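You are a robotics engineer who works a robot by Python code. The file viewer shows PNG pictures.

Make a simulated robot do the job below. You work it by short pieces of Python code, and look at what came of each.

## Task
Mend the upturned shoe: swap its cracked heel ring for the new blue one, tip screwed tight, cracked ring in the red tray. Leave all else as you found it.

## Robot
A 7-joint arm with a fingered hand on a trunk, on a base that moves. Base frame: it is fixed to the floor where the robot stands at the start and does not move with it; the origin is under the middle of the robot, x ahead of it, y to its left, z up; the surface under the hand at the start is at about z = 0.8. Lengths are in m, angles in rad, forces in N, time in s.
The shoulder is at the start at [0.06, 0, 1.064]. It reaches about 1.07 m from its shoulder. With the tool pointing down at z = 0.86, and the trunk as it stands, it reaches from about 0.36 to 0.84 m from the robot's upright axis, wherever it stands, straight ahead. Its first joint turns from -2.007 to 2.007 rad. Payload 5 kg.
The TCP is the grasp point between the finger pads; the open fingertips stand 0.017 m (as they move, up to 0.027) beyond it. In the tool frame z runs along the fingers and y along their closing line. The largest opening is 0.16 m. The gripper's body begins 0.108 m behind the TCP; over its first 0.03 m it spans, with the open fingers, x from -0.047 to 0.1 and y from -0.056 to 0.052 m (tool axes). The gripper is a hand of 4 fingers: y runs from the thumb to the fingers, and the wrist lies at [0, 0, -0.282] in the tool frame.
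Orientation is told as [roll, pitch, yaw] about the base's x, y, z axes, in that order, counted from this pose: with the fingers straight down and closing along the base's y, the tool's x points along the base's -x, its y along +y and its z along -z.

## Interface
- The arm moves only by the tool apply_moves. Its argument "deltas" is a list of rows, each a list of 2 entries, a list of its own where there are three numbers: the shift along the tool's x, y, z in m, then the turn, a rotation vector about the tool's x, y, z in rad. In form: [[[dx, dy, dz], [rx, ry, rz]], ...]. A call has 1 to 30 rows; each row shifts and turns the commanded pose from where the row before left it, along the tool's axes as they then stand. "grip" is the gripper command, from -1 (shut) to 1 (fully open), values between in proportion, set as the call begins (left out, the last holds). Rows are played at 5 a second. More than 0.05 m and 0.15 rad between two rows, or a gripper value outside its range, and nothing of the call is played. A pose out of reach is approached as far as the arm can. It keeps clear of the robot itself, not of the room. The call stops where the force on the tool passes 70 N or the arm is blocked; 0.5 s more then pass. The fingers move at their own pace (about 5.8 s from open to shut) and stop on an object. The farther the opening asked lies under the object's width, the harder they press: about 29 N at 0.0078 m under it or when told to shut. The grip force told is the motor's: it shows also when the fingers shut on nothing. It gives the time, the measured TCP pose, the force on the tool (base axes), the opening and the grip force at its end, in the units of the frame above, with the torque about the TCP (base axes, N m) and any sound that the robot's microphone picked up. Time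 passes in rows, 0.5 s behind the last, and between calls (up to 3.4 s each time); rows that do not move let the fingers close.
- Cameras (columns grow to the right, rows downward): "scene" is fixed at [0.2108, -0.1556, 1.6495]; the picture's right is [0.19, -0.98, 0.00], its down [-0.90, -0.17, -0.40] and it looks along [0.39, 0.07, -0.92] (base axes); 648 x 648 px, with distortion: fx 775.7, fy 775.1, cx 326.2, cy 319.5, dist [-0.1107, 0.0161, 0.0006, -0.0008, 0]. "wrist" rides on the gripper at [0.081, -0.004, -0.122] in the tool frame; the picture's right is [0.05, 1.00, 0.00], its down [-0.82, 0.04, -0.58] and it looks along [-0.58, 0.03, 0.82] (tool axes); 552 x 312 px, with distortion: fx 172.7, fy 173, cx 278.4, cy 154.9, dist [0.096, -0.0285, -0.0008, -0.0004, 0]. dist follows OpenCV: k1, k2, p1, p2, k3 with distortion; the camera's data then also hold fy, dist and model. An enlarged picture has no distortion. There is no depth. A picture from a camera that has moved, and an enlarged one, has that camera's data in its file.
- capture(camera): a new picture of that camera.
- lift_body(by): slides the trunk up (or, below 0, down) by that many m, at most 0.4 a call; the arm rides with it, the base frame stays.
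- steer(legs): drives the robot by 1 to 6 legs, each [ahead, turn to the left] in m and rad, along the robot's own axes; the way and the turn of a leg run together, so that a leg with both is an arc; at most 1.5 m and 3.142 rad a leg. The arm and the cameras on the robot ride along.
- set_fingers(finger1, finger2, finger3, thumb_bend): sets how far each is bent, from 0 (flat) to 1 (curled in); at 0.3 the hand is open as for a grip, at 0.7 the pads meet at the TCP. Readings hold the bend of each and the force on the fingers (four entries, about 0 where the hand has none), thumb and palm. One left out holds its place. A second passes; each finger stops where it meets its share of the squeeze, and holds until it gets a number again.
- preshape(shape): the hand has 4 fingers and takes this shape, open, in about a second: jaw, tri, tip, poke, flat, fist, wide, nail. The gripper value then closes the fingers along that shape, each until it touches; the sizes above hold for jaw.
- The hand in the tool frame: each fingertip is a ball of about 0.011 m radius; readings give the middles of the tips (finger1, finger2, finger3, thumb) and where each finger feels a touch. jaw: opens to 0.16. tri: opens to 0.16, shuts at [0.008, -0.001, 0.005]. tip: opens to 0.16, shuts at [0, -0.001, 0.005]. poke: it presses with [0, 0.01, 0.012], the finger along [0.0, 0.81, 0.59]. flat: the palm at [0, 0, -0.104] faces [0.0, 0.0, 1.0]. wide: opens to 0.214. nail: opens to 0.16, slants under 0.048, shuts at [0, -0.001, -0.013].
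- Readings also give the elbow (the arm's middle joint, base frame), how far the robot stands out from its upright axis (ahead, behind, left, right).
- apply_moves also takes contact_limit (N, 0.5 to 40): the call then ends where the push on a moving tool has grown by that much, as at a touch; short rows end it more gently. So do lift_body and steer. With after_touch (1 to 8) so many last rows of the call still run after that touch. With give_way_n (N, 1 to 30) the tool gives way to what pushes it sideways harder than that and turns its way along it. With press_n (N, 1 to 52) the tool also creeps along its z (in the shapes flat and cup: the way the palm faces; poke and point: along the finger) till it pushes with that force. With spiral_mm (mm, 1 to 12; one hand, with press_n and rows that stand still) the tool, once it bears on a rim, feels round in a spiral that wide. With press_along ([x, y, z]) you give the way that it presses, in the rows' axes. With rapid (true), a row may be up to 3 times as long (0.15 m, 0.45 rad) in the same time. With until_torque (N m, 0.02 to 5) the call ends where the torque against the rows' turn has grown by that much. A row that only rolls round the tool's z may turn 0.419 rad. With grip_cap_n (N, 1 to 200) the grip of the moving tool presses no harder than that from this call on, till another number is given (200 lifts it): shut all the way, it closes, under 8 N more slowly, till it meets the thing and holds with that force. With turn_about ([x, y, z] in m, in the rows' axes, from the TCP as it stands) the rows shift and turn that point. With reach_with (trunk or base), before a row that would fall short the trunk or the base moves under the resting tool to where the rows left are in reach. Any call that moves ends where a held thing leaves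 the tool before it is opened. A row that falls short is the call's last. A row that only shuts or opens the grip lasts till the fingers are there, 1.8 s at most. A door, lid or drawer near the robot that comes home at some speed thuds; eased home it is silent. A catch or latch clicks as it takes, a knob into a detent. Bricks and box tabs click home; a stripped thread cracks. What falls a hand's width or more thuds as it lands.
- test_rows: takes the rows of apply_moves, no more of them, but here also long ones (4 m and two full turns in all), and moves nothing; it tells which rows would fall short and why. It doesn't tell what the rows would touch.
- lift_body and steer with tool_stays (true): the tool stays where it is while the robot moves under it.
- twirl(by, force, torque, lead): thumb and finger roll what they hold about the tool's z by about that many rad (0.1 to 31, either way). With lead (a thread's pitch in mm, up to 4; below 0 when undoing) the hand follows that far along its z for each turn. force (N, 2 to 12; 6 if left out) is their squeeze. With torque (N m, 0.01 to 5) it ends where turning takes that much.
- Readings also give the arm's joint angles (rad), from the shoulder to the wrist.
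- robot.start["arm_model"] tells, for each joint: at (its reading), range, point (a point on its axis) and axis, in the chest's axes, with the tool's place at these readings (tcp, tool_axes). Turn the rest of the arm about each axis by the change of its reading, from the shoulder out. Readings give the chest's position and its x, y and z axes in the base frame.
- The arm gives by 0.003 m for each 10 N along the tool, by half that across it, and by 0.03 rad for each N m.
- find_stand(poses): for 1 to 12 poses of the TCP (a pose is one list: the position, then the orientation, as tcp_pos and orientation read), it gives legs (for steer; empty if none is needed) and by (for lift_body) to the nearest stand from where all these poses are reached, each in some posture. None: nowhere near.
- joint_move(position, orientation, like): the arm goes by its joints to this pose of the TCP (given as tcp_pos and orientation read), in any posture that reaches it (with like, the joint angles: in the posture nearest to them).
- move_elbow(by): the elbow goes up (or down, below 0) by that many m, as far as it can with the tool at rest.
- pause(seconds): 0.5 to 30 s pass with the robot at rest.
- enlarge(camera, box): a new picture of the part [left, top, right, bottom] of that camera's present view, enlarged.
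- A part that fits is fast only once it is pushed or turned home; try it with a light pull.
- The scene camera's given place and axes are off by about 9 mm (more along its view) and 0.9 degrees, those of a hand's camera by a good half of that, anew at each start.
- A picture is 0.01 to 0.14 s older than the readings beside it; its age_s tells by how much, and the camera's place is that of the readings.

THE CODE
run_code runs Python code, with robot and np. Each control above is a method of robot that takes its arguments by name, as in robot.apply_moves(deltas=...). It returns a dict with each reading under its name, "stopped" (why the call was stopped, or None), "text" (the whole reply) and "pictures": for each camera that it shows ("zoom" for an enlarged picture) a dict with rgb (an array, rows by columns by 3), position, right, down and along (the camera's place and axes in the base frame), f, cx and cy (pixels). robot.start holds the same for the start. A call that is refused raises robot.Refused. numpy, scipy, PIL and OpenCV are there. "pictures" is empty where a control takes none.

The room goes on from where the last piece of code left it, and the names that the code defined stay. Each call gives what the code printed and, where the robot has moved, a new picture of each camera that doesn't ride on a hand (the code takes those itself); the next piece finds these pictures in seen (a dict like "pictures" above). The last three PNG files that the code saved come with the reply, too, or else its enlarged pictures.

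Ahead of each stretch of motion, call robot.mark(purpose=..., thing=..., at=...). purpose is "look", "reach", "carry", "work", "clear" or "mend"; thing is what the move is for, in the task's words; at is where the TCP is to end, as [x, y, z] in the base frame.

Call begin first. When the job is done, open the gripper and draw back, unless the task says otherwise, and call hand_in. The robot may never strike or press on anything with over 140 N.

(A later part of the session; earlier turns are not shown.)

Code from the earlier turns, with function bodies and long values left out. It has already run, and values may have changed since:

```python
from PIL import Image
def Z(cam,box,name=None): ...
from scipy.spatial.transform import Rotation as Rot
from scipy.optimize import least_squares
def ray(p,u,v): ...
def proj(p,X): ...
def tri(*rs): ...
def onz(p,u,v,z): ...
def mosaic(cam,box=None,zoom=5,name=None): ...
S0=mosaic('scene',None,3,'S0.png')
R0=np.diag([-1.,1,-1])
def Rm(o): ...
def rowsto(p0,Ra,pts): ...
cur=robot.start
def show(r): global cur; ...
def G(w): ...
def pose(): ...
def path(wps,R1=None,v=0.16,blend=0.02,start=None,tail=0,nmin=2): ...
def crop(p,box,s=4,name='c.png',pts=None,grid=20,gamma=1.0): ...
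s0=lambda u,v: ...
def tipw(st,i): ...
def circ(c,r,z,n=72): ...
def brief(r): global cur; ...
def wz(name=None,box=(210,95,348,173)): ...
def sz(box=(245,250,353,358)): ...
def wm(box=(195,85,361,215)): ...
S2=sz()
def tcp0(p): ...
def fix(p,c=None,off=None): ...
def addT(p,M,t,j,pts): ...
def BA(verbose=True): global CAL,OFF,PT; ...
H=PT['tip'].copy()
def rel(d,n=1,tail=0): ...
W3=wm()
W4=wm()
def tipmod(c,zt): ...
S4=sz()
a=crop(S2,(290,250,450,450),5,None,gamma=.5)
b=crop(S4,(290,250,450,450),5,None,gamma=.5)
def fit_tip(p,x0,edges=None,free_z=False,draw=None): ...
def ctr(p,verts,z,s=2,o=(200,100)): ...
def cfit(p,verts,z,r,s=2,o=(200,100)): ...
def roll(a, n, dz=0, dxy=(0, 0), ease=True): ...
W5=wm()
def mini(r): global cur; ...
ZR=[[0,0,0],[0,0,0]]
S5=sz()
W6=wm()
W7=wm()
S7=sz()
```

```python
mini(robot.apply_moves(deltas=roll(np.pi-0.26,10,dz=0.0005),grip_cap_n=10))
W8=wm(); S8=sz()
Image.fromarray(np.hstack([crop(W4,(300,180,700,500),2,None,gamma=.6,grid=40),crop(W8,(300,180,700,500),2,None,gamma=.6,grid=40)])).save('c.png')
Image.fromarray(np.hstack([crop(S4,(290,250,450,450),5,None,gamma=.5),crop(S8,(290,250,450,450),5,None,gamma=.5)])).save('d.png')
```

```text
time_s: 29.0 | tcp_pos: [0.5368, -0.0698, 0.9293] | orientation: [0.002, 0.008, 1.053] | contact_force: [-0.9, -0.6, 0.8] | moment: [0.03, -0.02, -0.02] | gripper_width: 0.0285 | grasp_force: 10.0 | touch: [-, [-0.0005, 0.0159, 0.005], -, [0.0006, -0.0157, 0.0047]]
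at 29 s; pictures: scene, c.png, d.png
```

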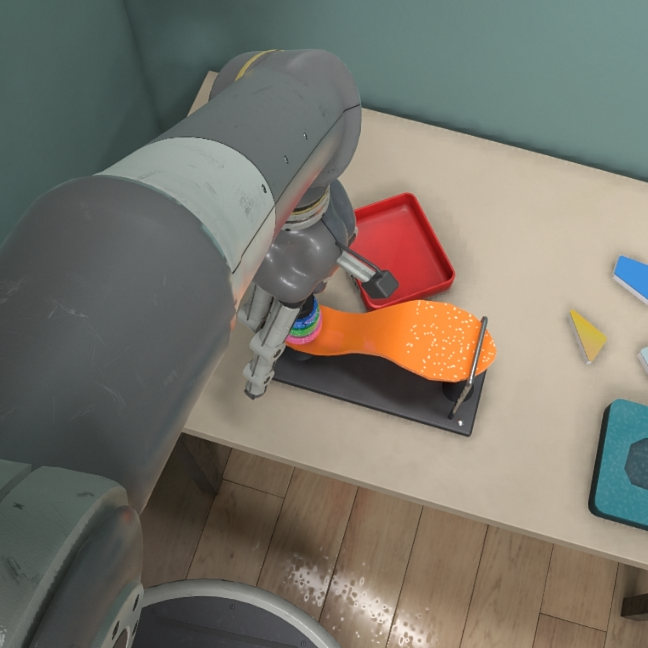

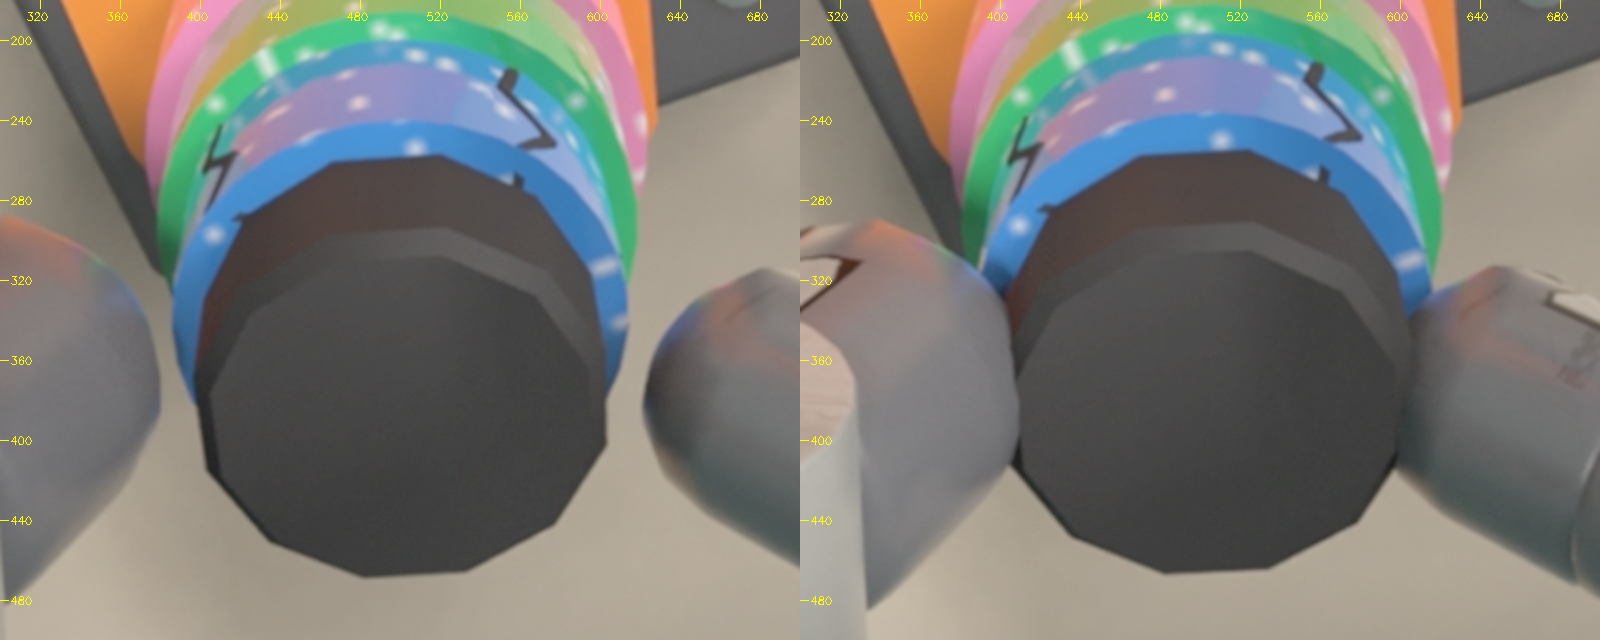

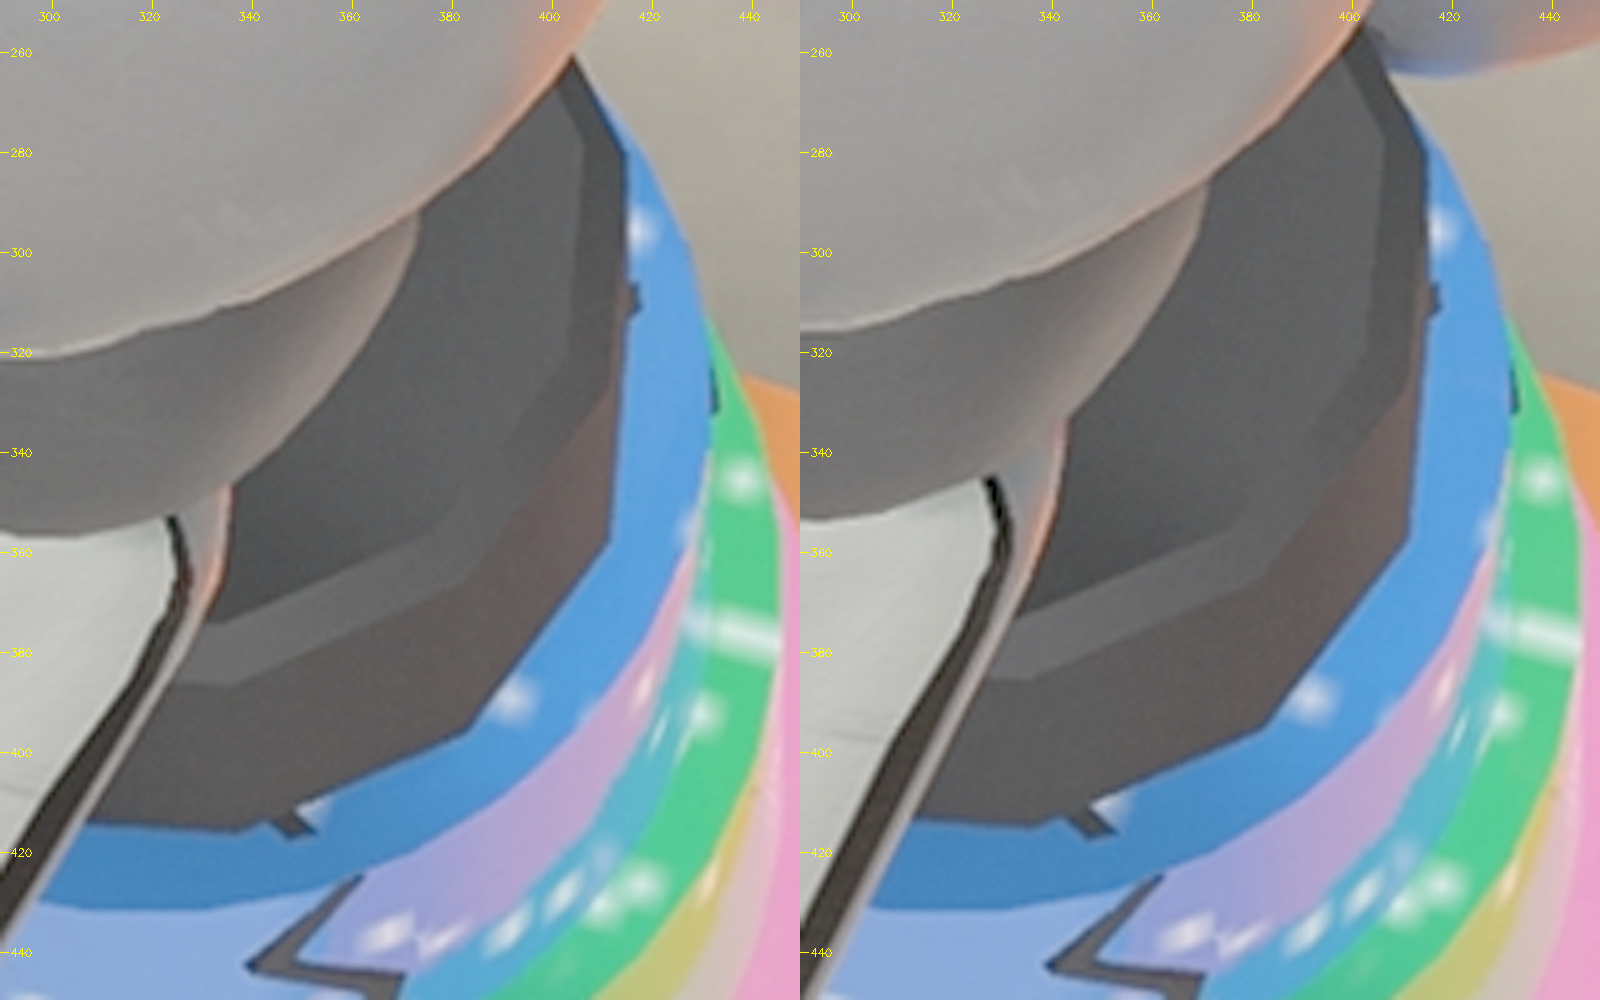

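```python
LOG=[]
def undo(back_dz,dz):
    mini(robot.apply_moves(deltas=[ZR]+roll(-np.pi,10,dz=back_dz),grip=G(0.041)))
    if cur['stopped']: return False
    mini(robot.apply_moves(deltas=[ZR]+roll(np.pi,10,dz=dz),grip=-1,grip_cap_n=10))
    LOG.append((wz(),sz()))
    return not cur['stopped']
undo(0,0.0014)
W9,S9=LOG[-1]
Image.fromarray(np.hstack([crop(S8,(290,250,450,450),5,None,gamma=.5),crop(S9,(290,250,450,450),5,None,gamma=.5)])).save('d.png')
crop(W9,(0,0,552,312),2,'c.png',gamma=.6,grid=40);
```

```text
time_s: 32.5 | tcp_pos: [0.5351, -0.0698, 0.9289] | orientation: [-0.011, -0.004, -2.097] | contact_force: [0.7, -0.4, 0.2] | moment: [0.01, 0.0, -0.01] | gripper_width: 0.04 | grasp_force: 0.1
time_s: 36.3 | tcp_pos: [0.5366, -0.0695, 0.9311] | orientation: [0.008, 0.002, 1.049] | contact_force: [-0.5, 0.5, -1.8] | moment: [-0.01, -0.01, -0.01] | gripper_width: 0.029 | grasp_force: 10.3 | touch: [-, [0.0004, 0.0164, 0.006], -, [-0.0006, -0.0165, 0.004]]
at 36 s; pictures: scene, d.png, c.png
```

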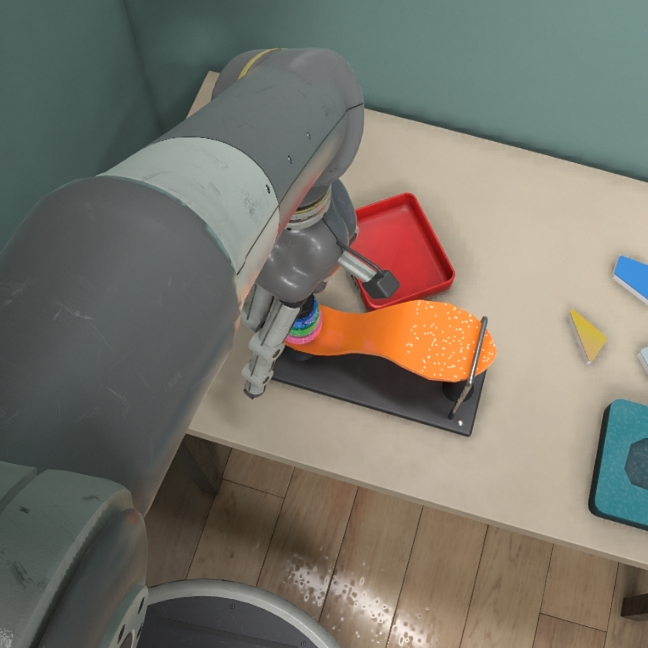

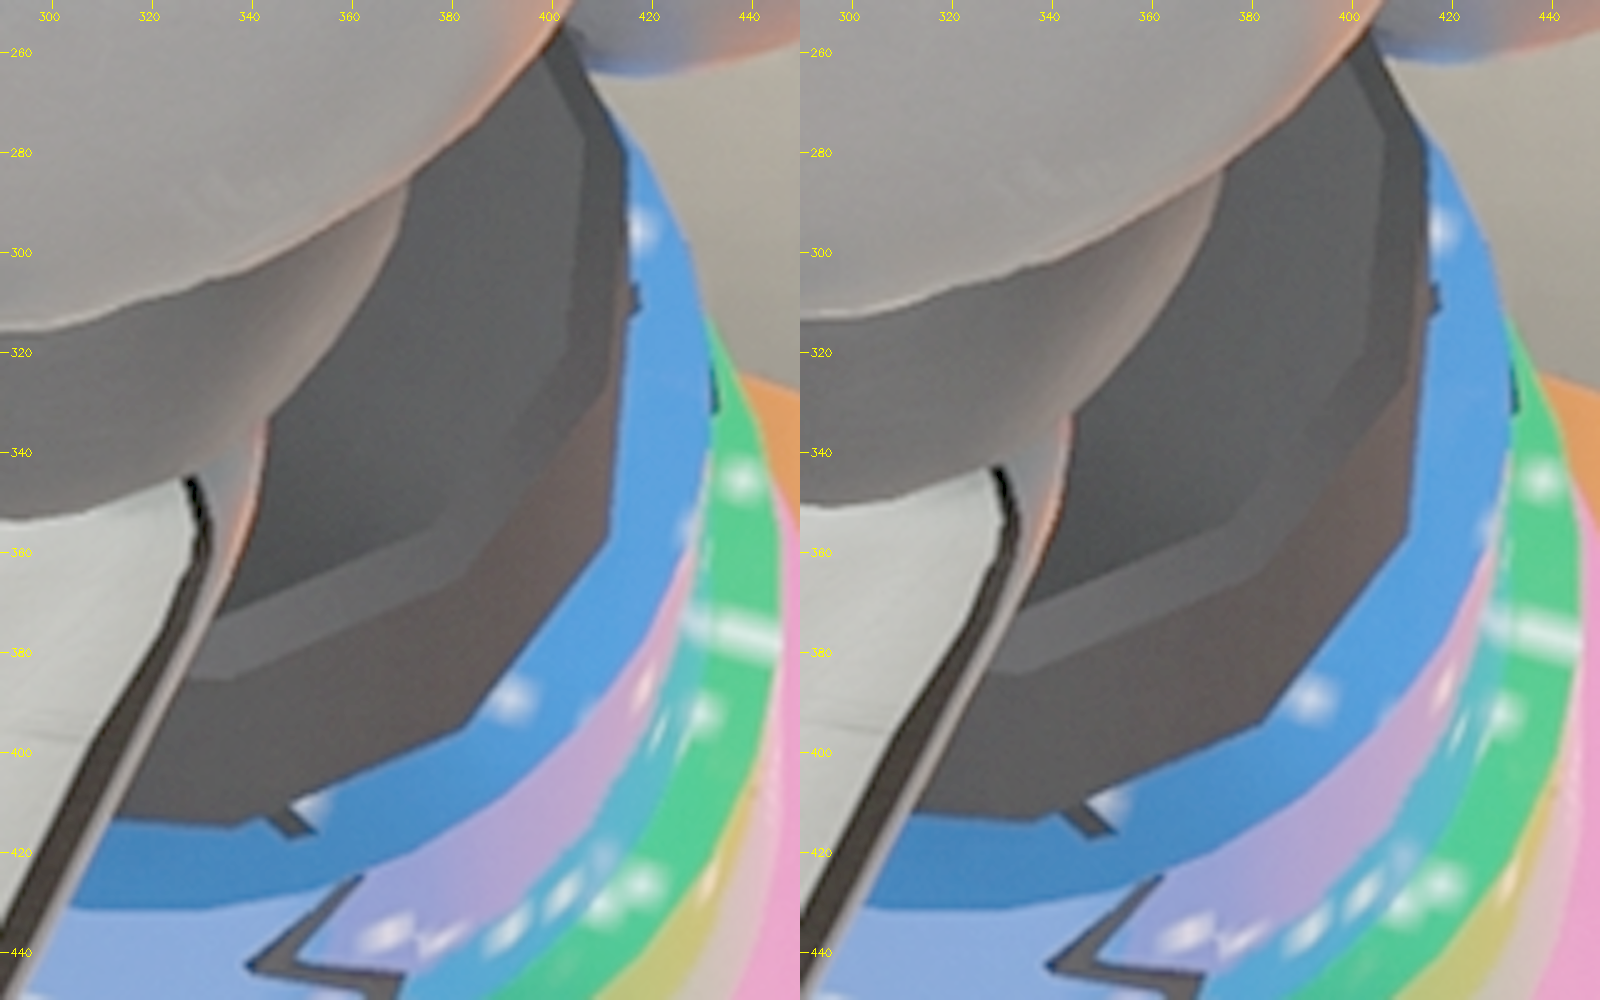

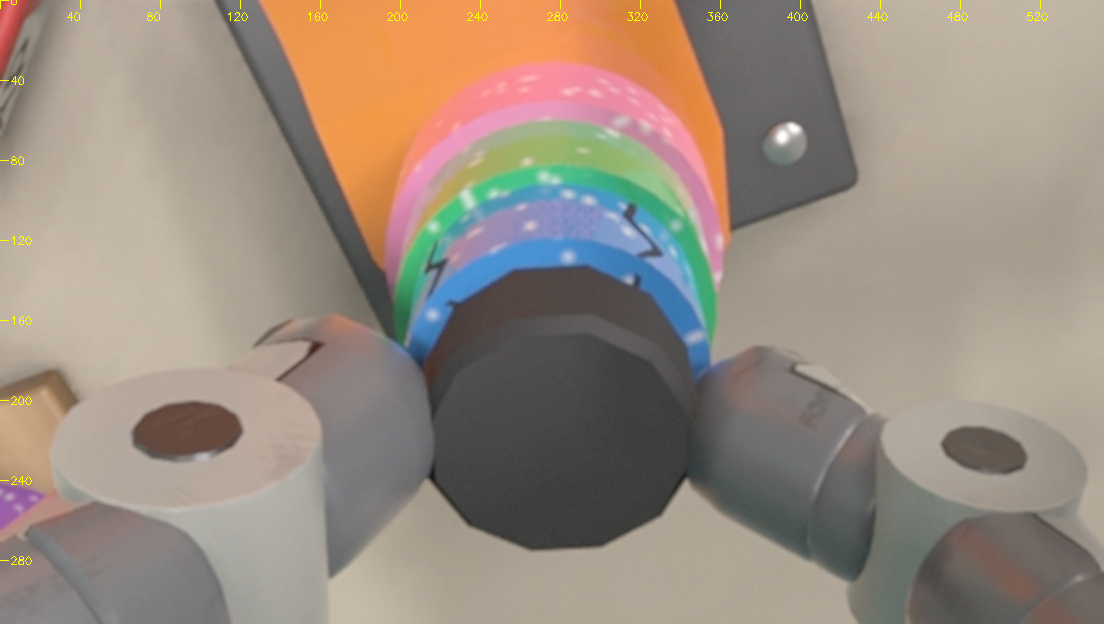

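```python
def edge(S):
    b=S['rgb'][:,:,2].astype(float)-S['rgb'][:,:,0]
    out=[]
    for x in list(range(312,336))+list(range(358,380)):
        col=b[388:424,x] if x<340 else b[380:414,x]; y0=388 if x<340 else 380
        lo,hi=np.median(col[:4]),np.max(col)
        th=(lo+hi*0.9)/2; i=np.argmax(col>th)
        out.append(y0+i-1+(th-col[i-1])/(col[i]-col[i-1]+1e-9))
    return np.mean(out)
dpx=(proj(fix(S9),H+[-.016,0,-.012])-proj(fix(S9),H+[-.016,0,-.011]))[0,1]
e0=edge(S2); print(dpx,[round((e0-edge(S))/dpx,2) for S in (S4,S8,S9)])
last=(e0-edge(S9))/dpx; nst=2
for i in range(8):
    ok=undo(-0.0009,0.0014); nst+=1
    h=(e0-edge(LOG[-1][1]))/dpx; print('stroke',nst,'rise',round(h,2))
    if not ok or abs(h-last-0.5)>0.3: break
    last=h
W9,S9=LOG[-1]
crop(S9,(290,250,450,450),5,'d.png',gamma=.5)
crop(W9,(0,0,552,312),2,'c.png',gamma=.6,grid=40);
```

```text
2.3723305435111115 [np.float64(0.22), np.float64(0.67), np.float64(1.16)]
time_s: 40.2 | tcp_pos: [0.5369, -0.0715, 0.9283] | orientation: [-0.009, -0.006, -2.089] | contact_force: [-0.9, 0.2, 0.2] | moment: [0.02, -0.01, 0.01] | gripper_width: 0.0413 | grasp_force: 0.2
time_s: 44.1 | tcp_pos: [0.5374, -0.0709, 0.9312] | orientation: [0.003, 0.006, 1.049] | contact_force: [-0.5, 0.4, -0.8] | moment: [0.0, -0.02, -0.03] | gripper_width: 0.0274 | grasp_force: 9.7 | touch: [-, [0.0006, 0.0158, 0.0053], -, [-0.001, -0.0168, 0.0037]]
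stroke 3 rise 1.39
time_s: 48.2 | tcp_pos: [0.5376, -0.0709, 0.9309] | orientation: [-0.01, -0.004, -2.092] | contact_force: [0.4, 0.9, 0.0] | moment: [-0.01, -0.02, 0.0] | gripper_width: 0.0407 | grasp_force: 0.0
time_s: 52.3 | tcp_pos: [0.5366, -0.0709, 0.9311] | orientation: [0.002, 0.01, 1.047] | contact_force: [0.6, -0.9, -2.2] | moment: [-0.02, 0.01, -0.05] | gripper_width: 0.0284 | grasp_force: 10.0 | touch: [-, [0.0021, 0.0169, 0.0059], -, [-0.0016, -0.0159, 0.0043]]
stroke 4 rise 2.19
time_s: 56.1 | tcp_pos: [0.5362, -0.0711, 0.9309] | orientation: [-0.006, -0.008, -2.091] | contact_force: [0.2, -1.3, 0.3] | moment: [0.01, -0.03, -0.02] | gripper_width: 0.0397 | grasp_force: 0.0
time_s: 59.4 | tcp_pos: [0.5363, -0.0706, 0.9309] | orientation: [0.004, 0.007, 1.049] | contact_force: [-0.1, -0.2, -2.7] | moment: [-0.01, -0.02, -0.06] | gripper_width: 0.0263 | grasp_force: 10.2 | touch: [-, [0.0001, 0.0163, 0.006], -, [-0.001, -0.0159, 0.0041]]
stroke 5 rise 2.54
time_s: 62.8 | tcp_pos: [0.5363, -0.0697, 0.9313] | orientation: [-0.006, -0.006, -2.094] | contact_force: [-0.6, 0.3, 1.2] | moment: [-0.03, -0.01, 0.0] | gripper_width: 0.0413 | grasp_force: 0.0
time_s: 66.3 | tcp_pos: [0.5366, -0.0717, 0.9326] | orientation: [0.001, 0.009, 1.056] | contact_force: [0.9, -2.7, 0.5] | moment: [-0.01, 0.01, -0.04] | gripper_width: 0.0288 | grasp_force: 9.6 | touch: [-, [0.0003, 0.0158, 0.0045], -, [-0.0012, -0.0173, 0.0042]]
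stroke 6 rise 2.78
time_s: 70.0 | tcp_pos: [0.537, -0.0696, 0.9306] | orientation: [-0.001, -0.002, -2.094] | contact_force: [0.2, 0.0, -0.8] | moment: [0.02, 0.0, 0.01] | gripper_width: 0.0402 | grasp_force: 0.0
time_s: 73.8 | tcp_pos: [0.5358, -0.0714, 0.9316] | orientation: [0.004, 0.006, 1.047] | contact_force: [1.0, -0.6, -2.7] | moment: [-0.04, -0.02, 0.0] | gripper_width: 0.0279 | grasp_force: 10.0 | touch: [-, [0.0012, 0.0178, 0.0042], -, [0.0007, -0.0164, 0.0047]]
stroke 7 rise 3.54
time_s: 77.8 | tcp_pos: [0.5371, -0.0709, 0.9315] | orientation: [-0.006, -0.005, -2.093] | contact_force: [-0.7, -0.9, -0.8] | moment: [0.03, -0.01, 0.03] | gripper_width: 0.0383 | grasp_force: 0.1
time_s: 81.1 | tcp_pos: [0.5361, -0.0703, 0.9324] | orientation: [0.002, 0.005, 1.054] | contact_force: [0.4, 0.4, 0.1] | moment: [0.0, 0.0, 0.04] | gripper_width: 0.0275 | grasp_force: 10.5 | touch: [-, [-0.0001, 0.0155, 0.0048], -, [-0.001, -0.0157, 0.0046]]
stroke 8 rise 4.34
at 81 s; pictures: scene, d.png, c.png
```

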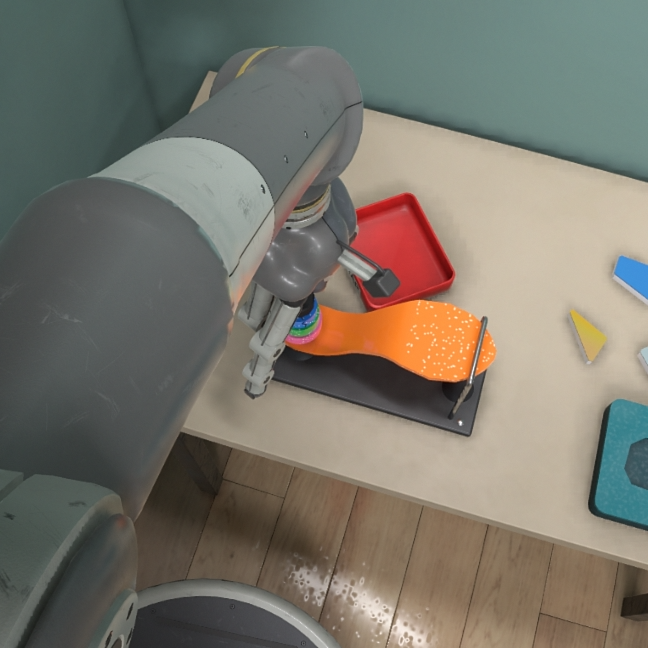

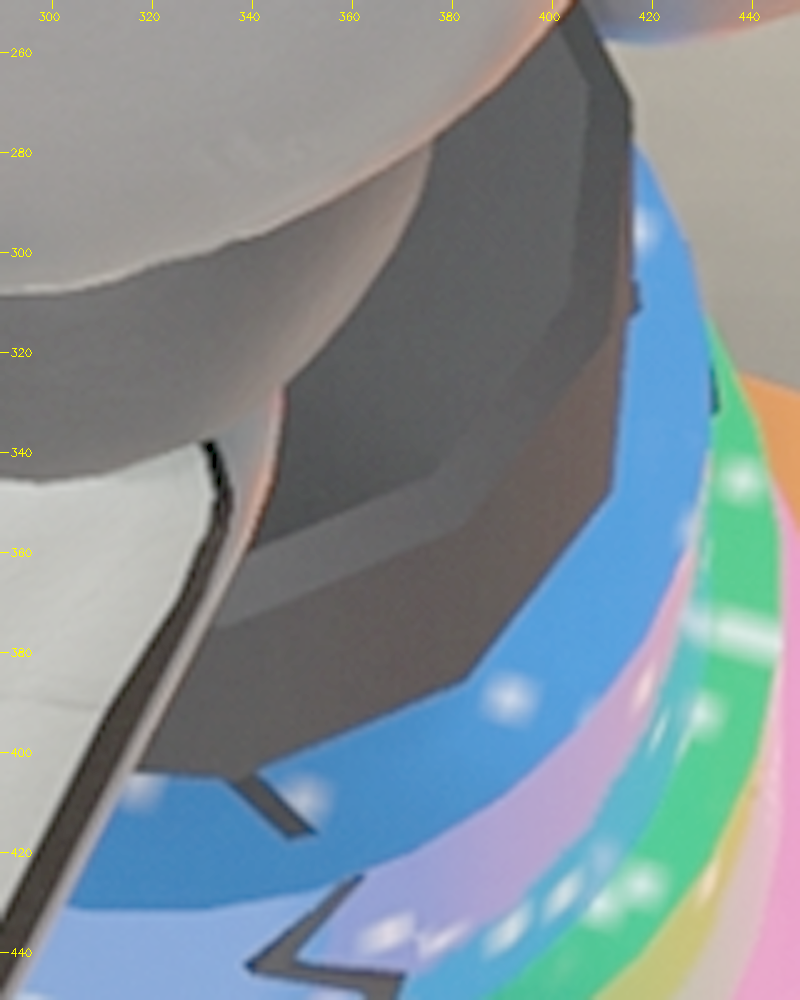

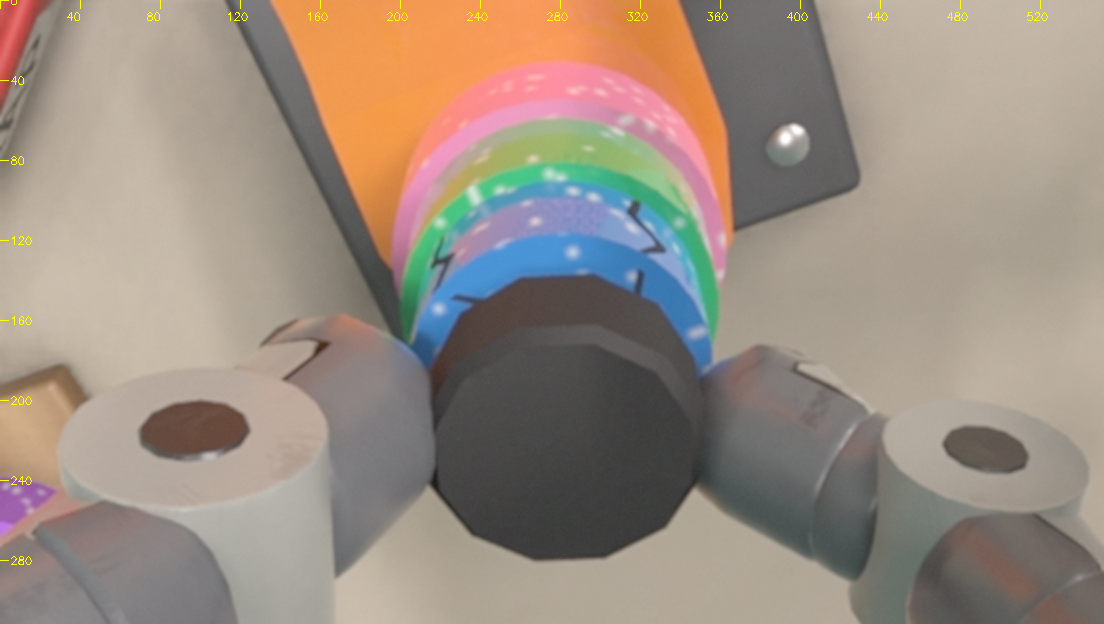

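```python
W10=wm()
mini(robot.apply_moves(deltas=rel((0,0,0.004),4),contact_limit=3))
W11=wm(); S11=sz()
Image.fromarray(np.hstack([crop(W10,(300,180,700,500),2,None,gamma=.6,grid=40),crop(W11,(300,180,700,500),2,None,gamma=.6,grid=40)])).save('c.png')
crop(S11,(290,250,450,450),5,'d.png',gamma=.5);
```

```text
time_s: 82.3 | tcp_pos: [0.5357, -0.0709, 0.9372] | orientation: [0.001, 0.007, 1.046] | contact_force: [0.2, 0.2, 0.4] | moment: [-0.01, 0.0, 0.02] | gripper_width: 0.0275 | grasp_force: 10.1 | touch: [-, [-0.0003, 0.0153, 0.0052], -, [-0.0005, -0.0164, 0.0041]]
at 82 s; pictures: scene, c.png, d.png
```

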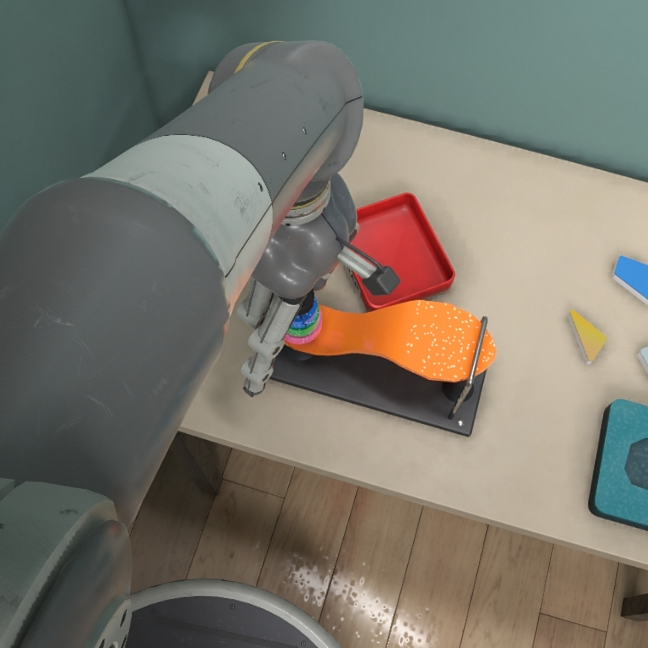

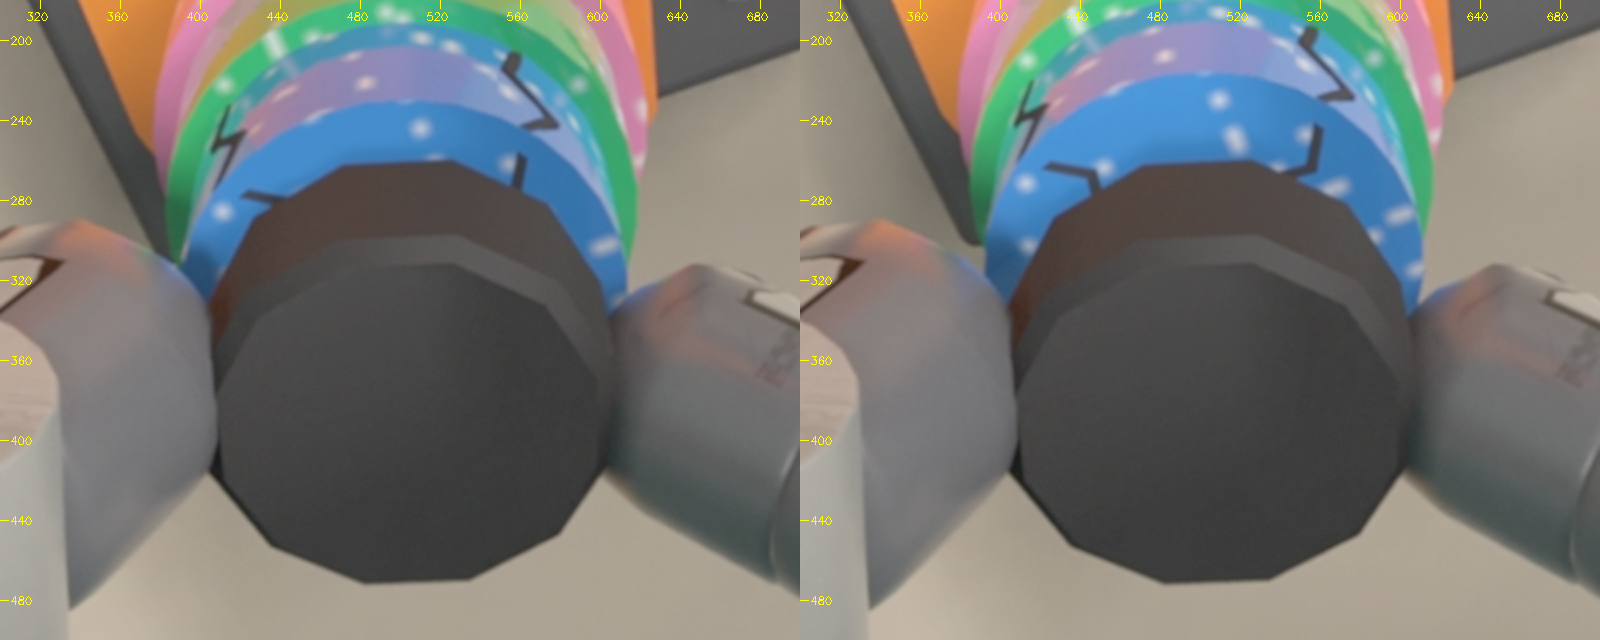

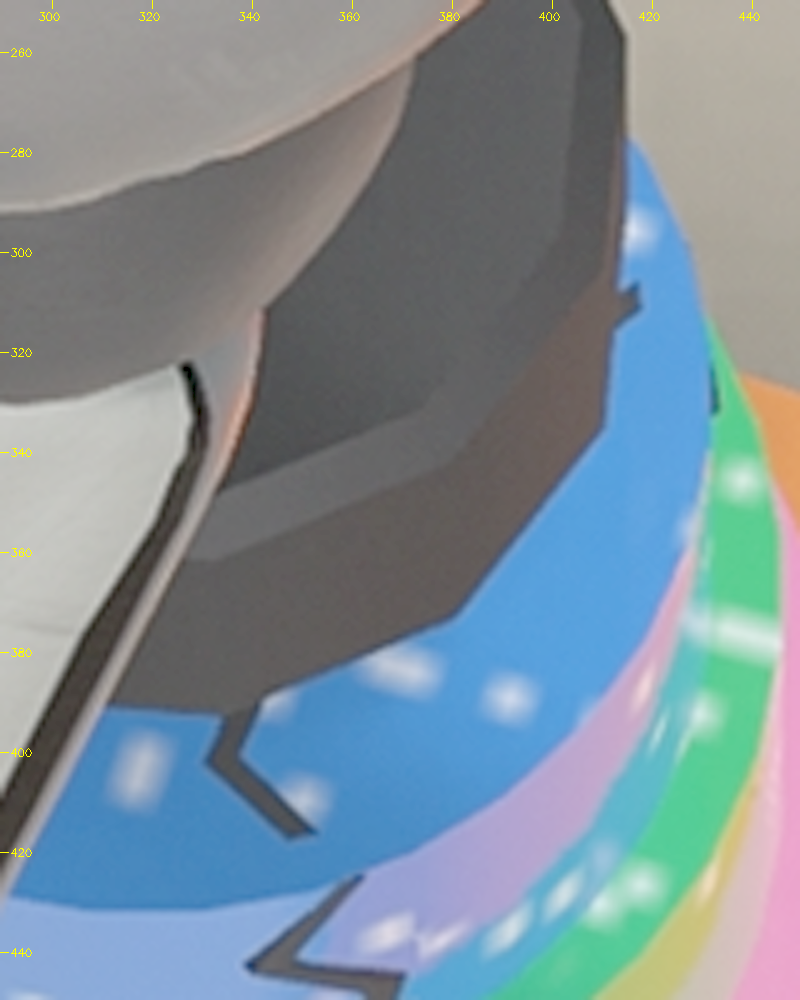

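```python
q=fix(S0)
print('wall foot',onz(q,*s0(405,1450)[1:],0),onz(q,*s0(478,1280)[1:],0))
print('tray rim',[onz(q,*s0(u,v)[1:],0.83) for u,v in [(990,665),(1215,590),(1340,830),(1110,925)]])
print('rack',[onz(q,*s0(u,v)[1:],0.808) for u,v in [(497,630),(941,752),(981,635),(547,521)]])
robot.mark(purpose='carry',thing='heel tip',at=[0.605,0.015,0.812])
mini(robot.apply_moves(deltas=path([(0.536,-0.0707,0.967)],Rm([0,0,0.6]),v=0.06),contact_limit=4))
W12=wm(); S12=sz()
crop(W12,(300,80,700,500),2,'c.png',gamma=.6,grid=40)
crop(S12,(160,120,520,520),2,'d.png',gamma=.6,grid=40);
```

```text
wall foot [0.4497 0.2893 0.    ] [0.582  0.2722 0.    ]
tray rim [array([ 0.6914, -0.0785,  0.83  ]), array([ 0.7463, -0.1651,  0.83  ]), array([ 0.6439, -0.2312,  0.83  ]), array([ 0.5843, -0.147 ,  0.83  ])]
rack [array([0.6796, 0.1339, 0.808 ]), array([ 0.6589, -0.0642,  0.808 ]), array([ 0.7183, -0.07  ,  0.808 ]), array([0.7376, 0.1276, 0.808 ])]
time_s: 84.2 | tcp_pos: [0.536, -0.0694, 0.9682] | orientation: [0.008, 0.0, 0.605] | contact_force: [0.2, -0.2, 0.2] | moment: [0.01, -0.02, 0.01] | gripper_width: 0.0275 | grasp_force: 9.9 | touch: [-, [0.0, 0.0167, 0.0047], -, [-0.0011, -0.0158, 0.0036]]
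at 84 s; pictures: scene, c.png, d.png
```

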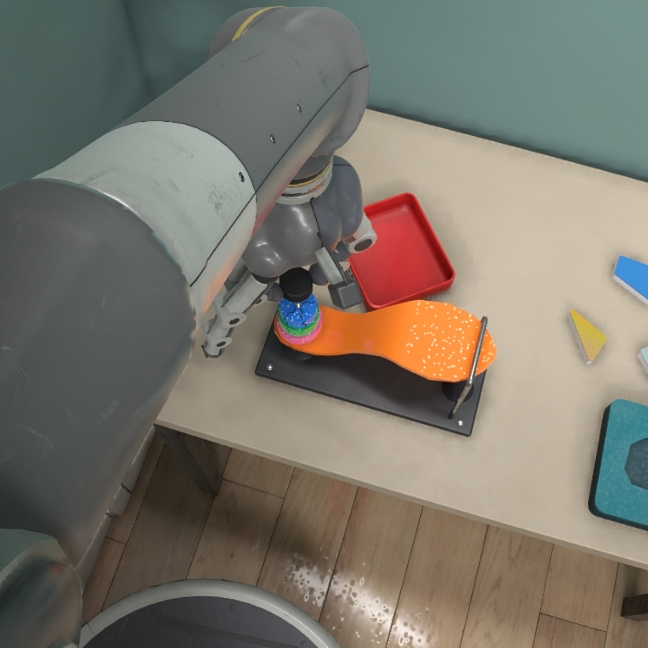

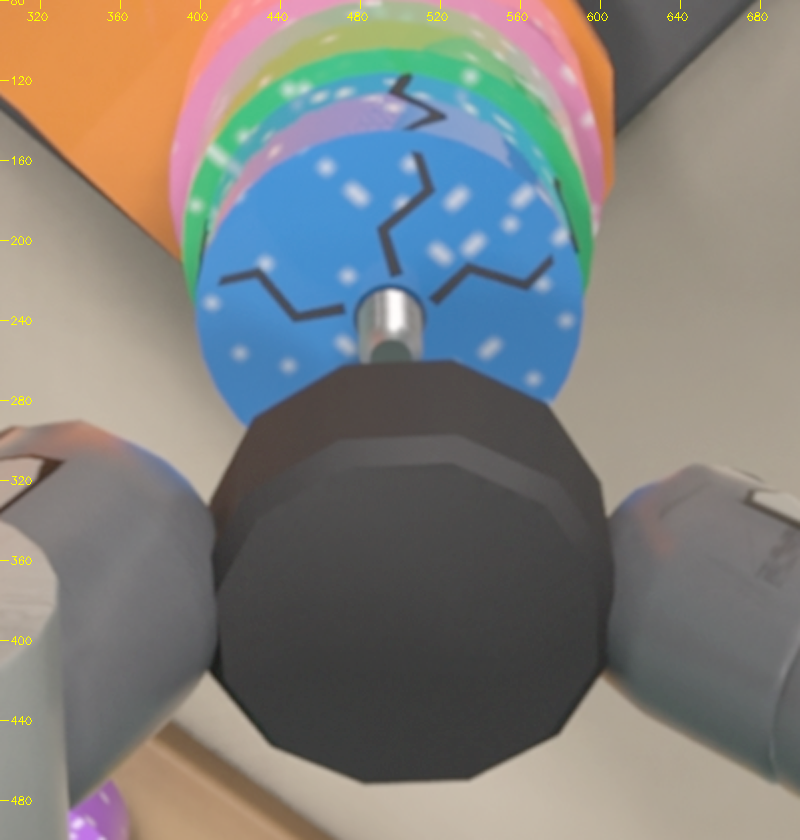

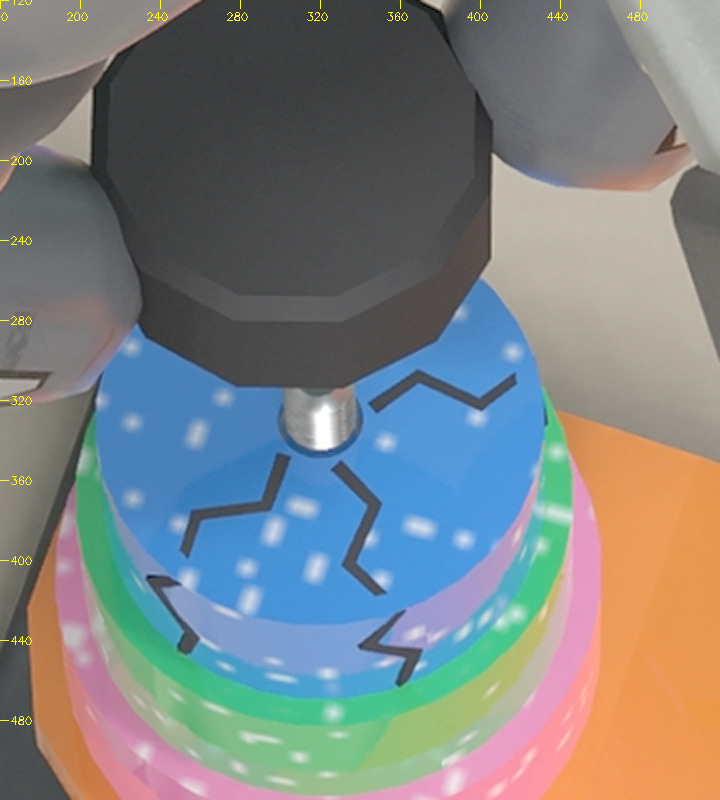

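```python
TP=np.array([0.607,0.015])
mini(robot.apply_moves(deltas=path([(TP[0],TP[1],0.965),(TP[0],TP[1],0.826)],R0,v=0.16,blend=0.02)))
mini(robot.apply_moves(deltas=rel((0,0,-0.012),8),contact_limit=1.5))
W13=wm()
crop(W13,(200,100,800,600),2,'c.png',gamma=.6,grid=40);
```

```text
time_s: 87.1 | tcp_pos: [0.6071, 0.0123, 0.8258] | orientation: [-0.004, -0.003, -0.005] | contact_force: [0.3, 0.2, -1.4] | moment: [-0.01, -0.01, -0.03] | gripper_width: 0.0274 | grasp_force: 9.7 | touch: [-, [-0.0001, 0.0165, 0.0049], -, [-0.0011, -0.0156, 0.0035]]
time_s: 88.8 | tcp_pos: [0.6085, 0.0139, 0.8187] | orientation: [-0.004, -0.004, -0.003] | contact_force: [-0.5, -0.3, 0.2] | moment: [0.01, -0.03, -0.01] | gripper_width: 0.0275 | grasp_force: 10.2 | touch: [-, [0.0, 0.0166, 0.007], -, [-0.0007, -0.0155, 0.0038]] | stopped in row 6: the force on the tool changed by as much as was asked; the commanded pose now lies on the row's line, as far along as the tool got
at 89 s; pictures: scene, c.png
```

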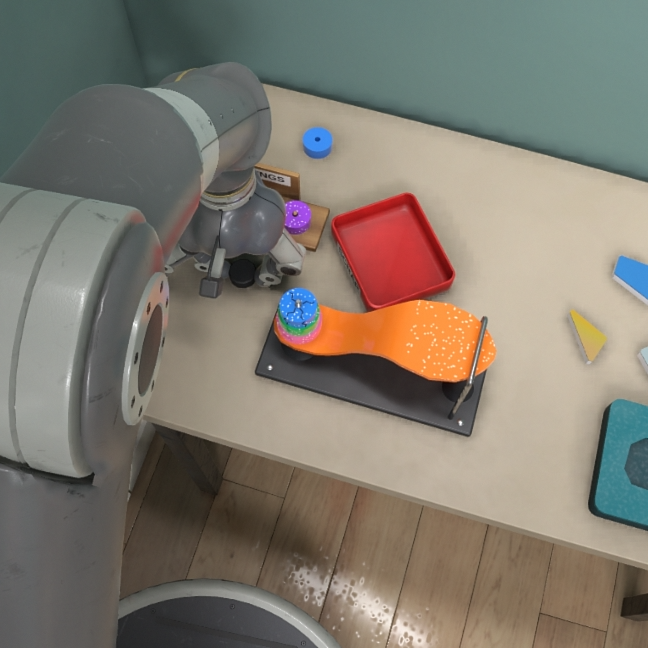

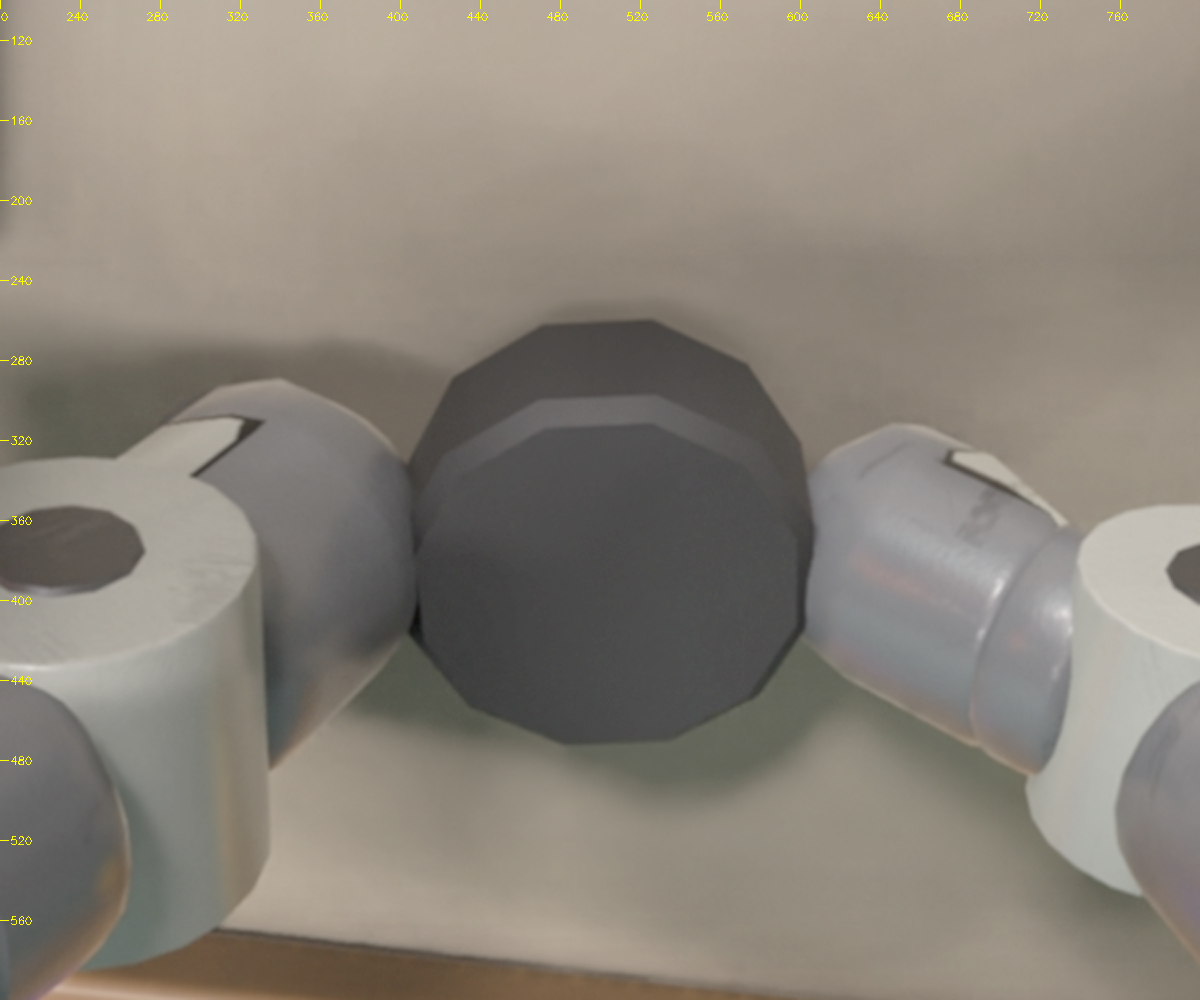

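```python
mini(robot.apply_moves(deltas=rel((0,0,-0.004),4),contact_limit=3))
print(cur['finger forces'])
ZTAB=cur['tcp_pos'][2]
if cur['contact_force'][2]>1 or cur['stopped']:
    robot.mark(purpose='clear',thing='heel tip',at=[0.607,0.014,0.9])
    mini(robot.apply_moves(deltas=[ZR]+rel((0,0,0.002),1),grip=G(0.054)))
W14=wm(); S14=sz((190,215,298,323)); SH=sz()
crop(W14,(200,100,800,600),2,'c.png',gamma=.6,grid=40);
crop(SH,(160,220,520,520),3,'d.png',gamma=.8,grid=20);
```

```text
time_s: 89.8 | tcp_pos: [0.6085, 0.0138, 0.8187] | orientation: [-0.004, -0.004, -0.003] | contact_force: [0.0, -0.2, 0.6] | moment: [0.06, -0.01, 0.0] | gripper_width: 0.0275 | grasp_force: 10.2 | touch: [-, [-0.0006, 0.0171, 0.006], -, [-0.0009, -0.0159, 0.0039]] | stopped in row 3: the force on the tool changed by as much as was asked; the commanded pose now lies on the row's line, as far along as the tool got
[0.1, 10.7, 0.0, 0.0, 9.7, 0.0]
time_s: 91.5 | tcp_pos: [0.6072, 0.0134, 0.8204] | orientation: [-0.004, -0.004, -0.003] | contact_force: [-0.1, 0.2, -0.3] | moment: [-0.01, -0.04, 0.01] | gripper_width: 0.057 | grasp_force: 0.0
at 91 s; pictures: scene, c.png, d.png
```

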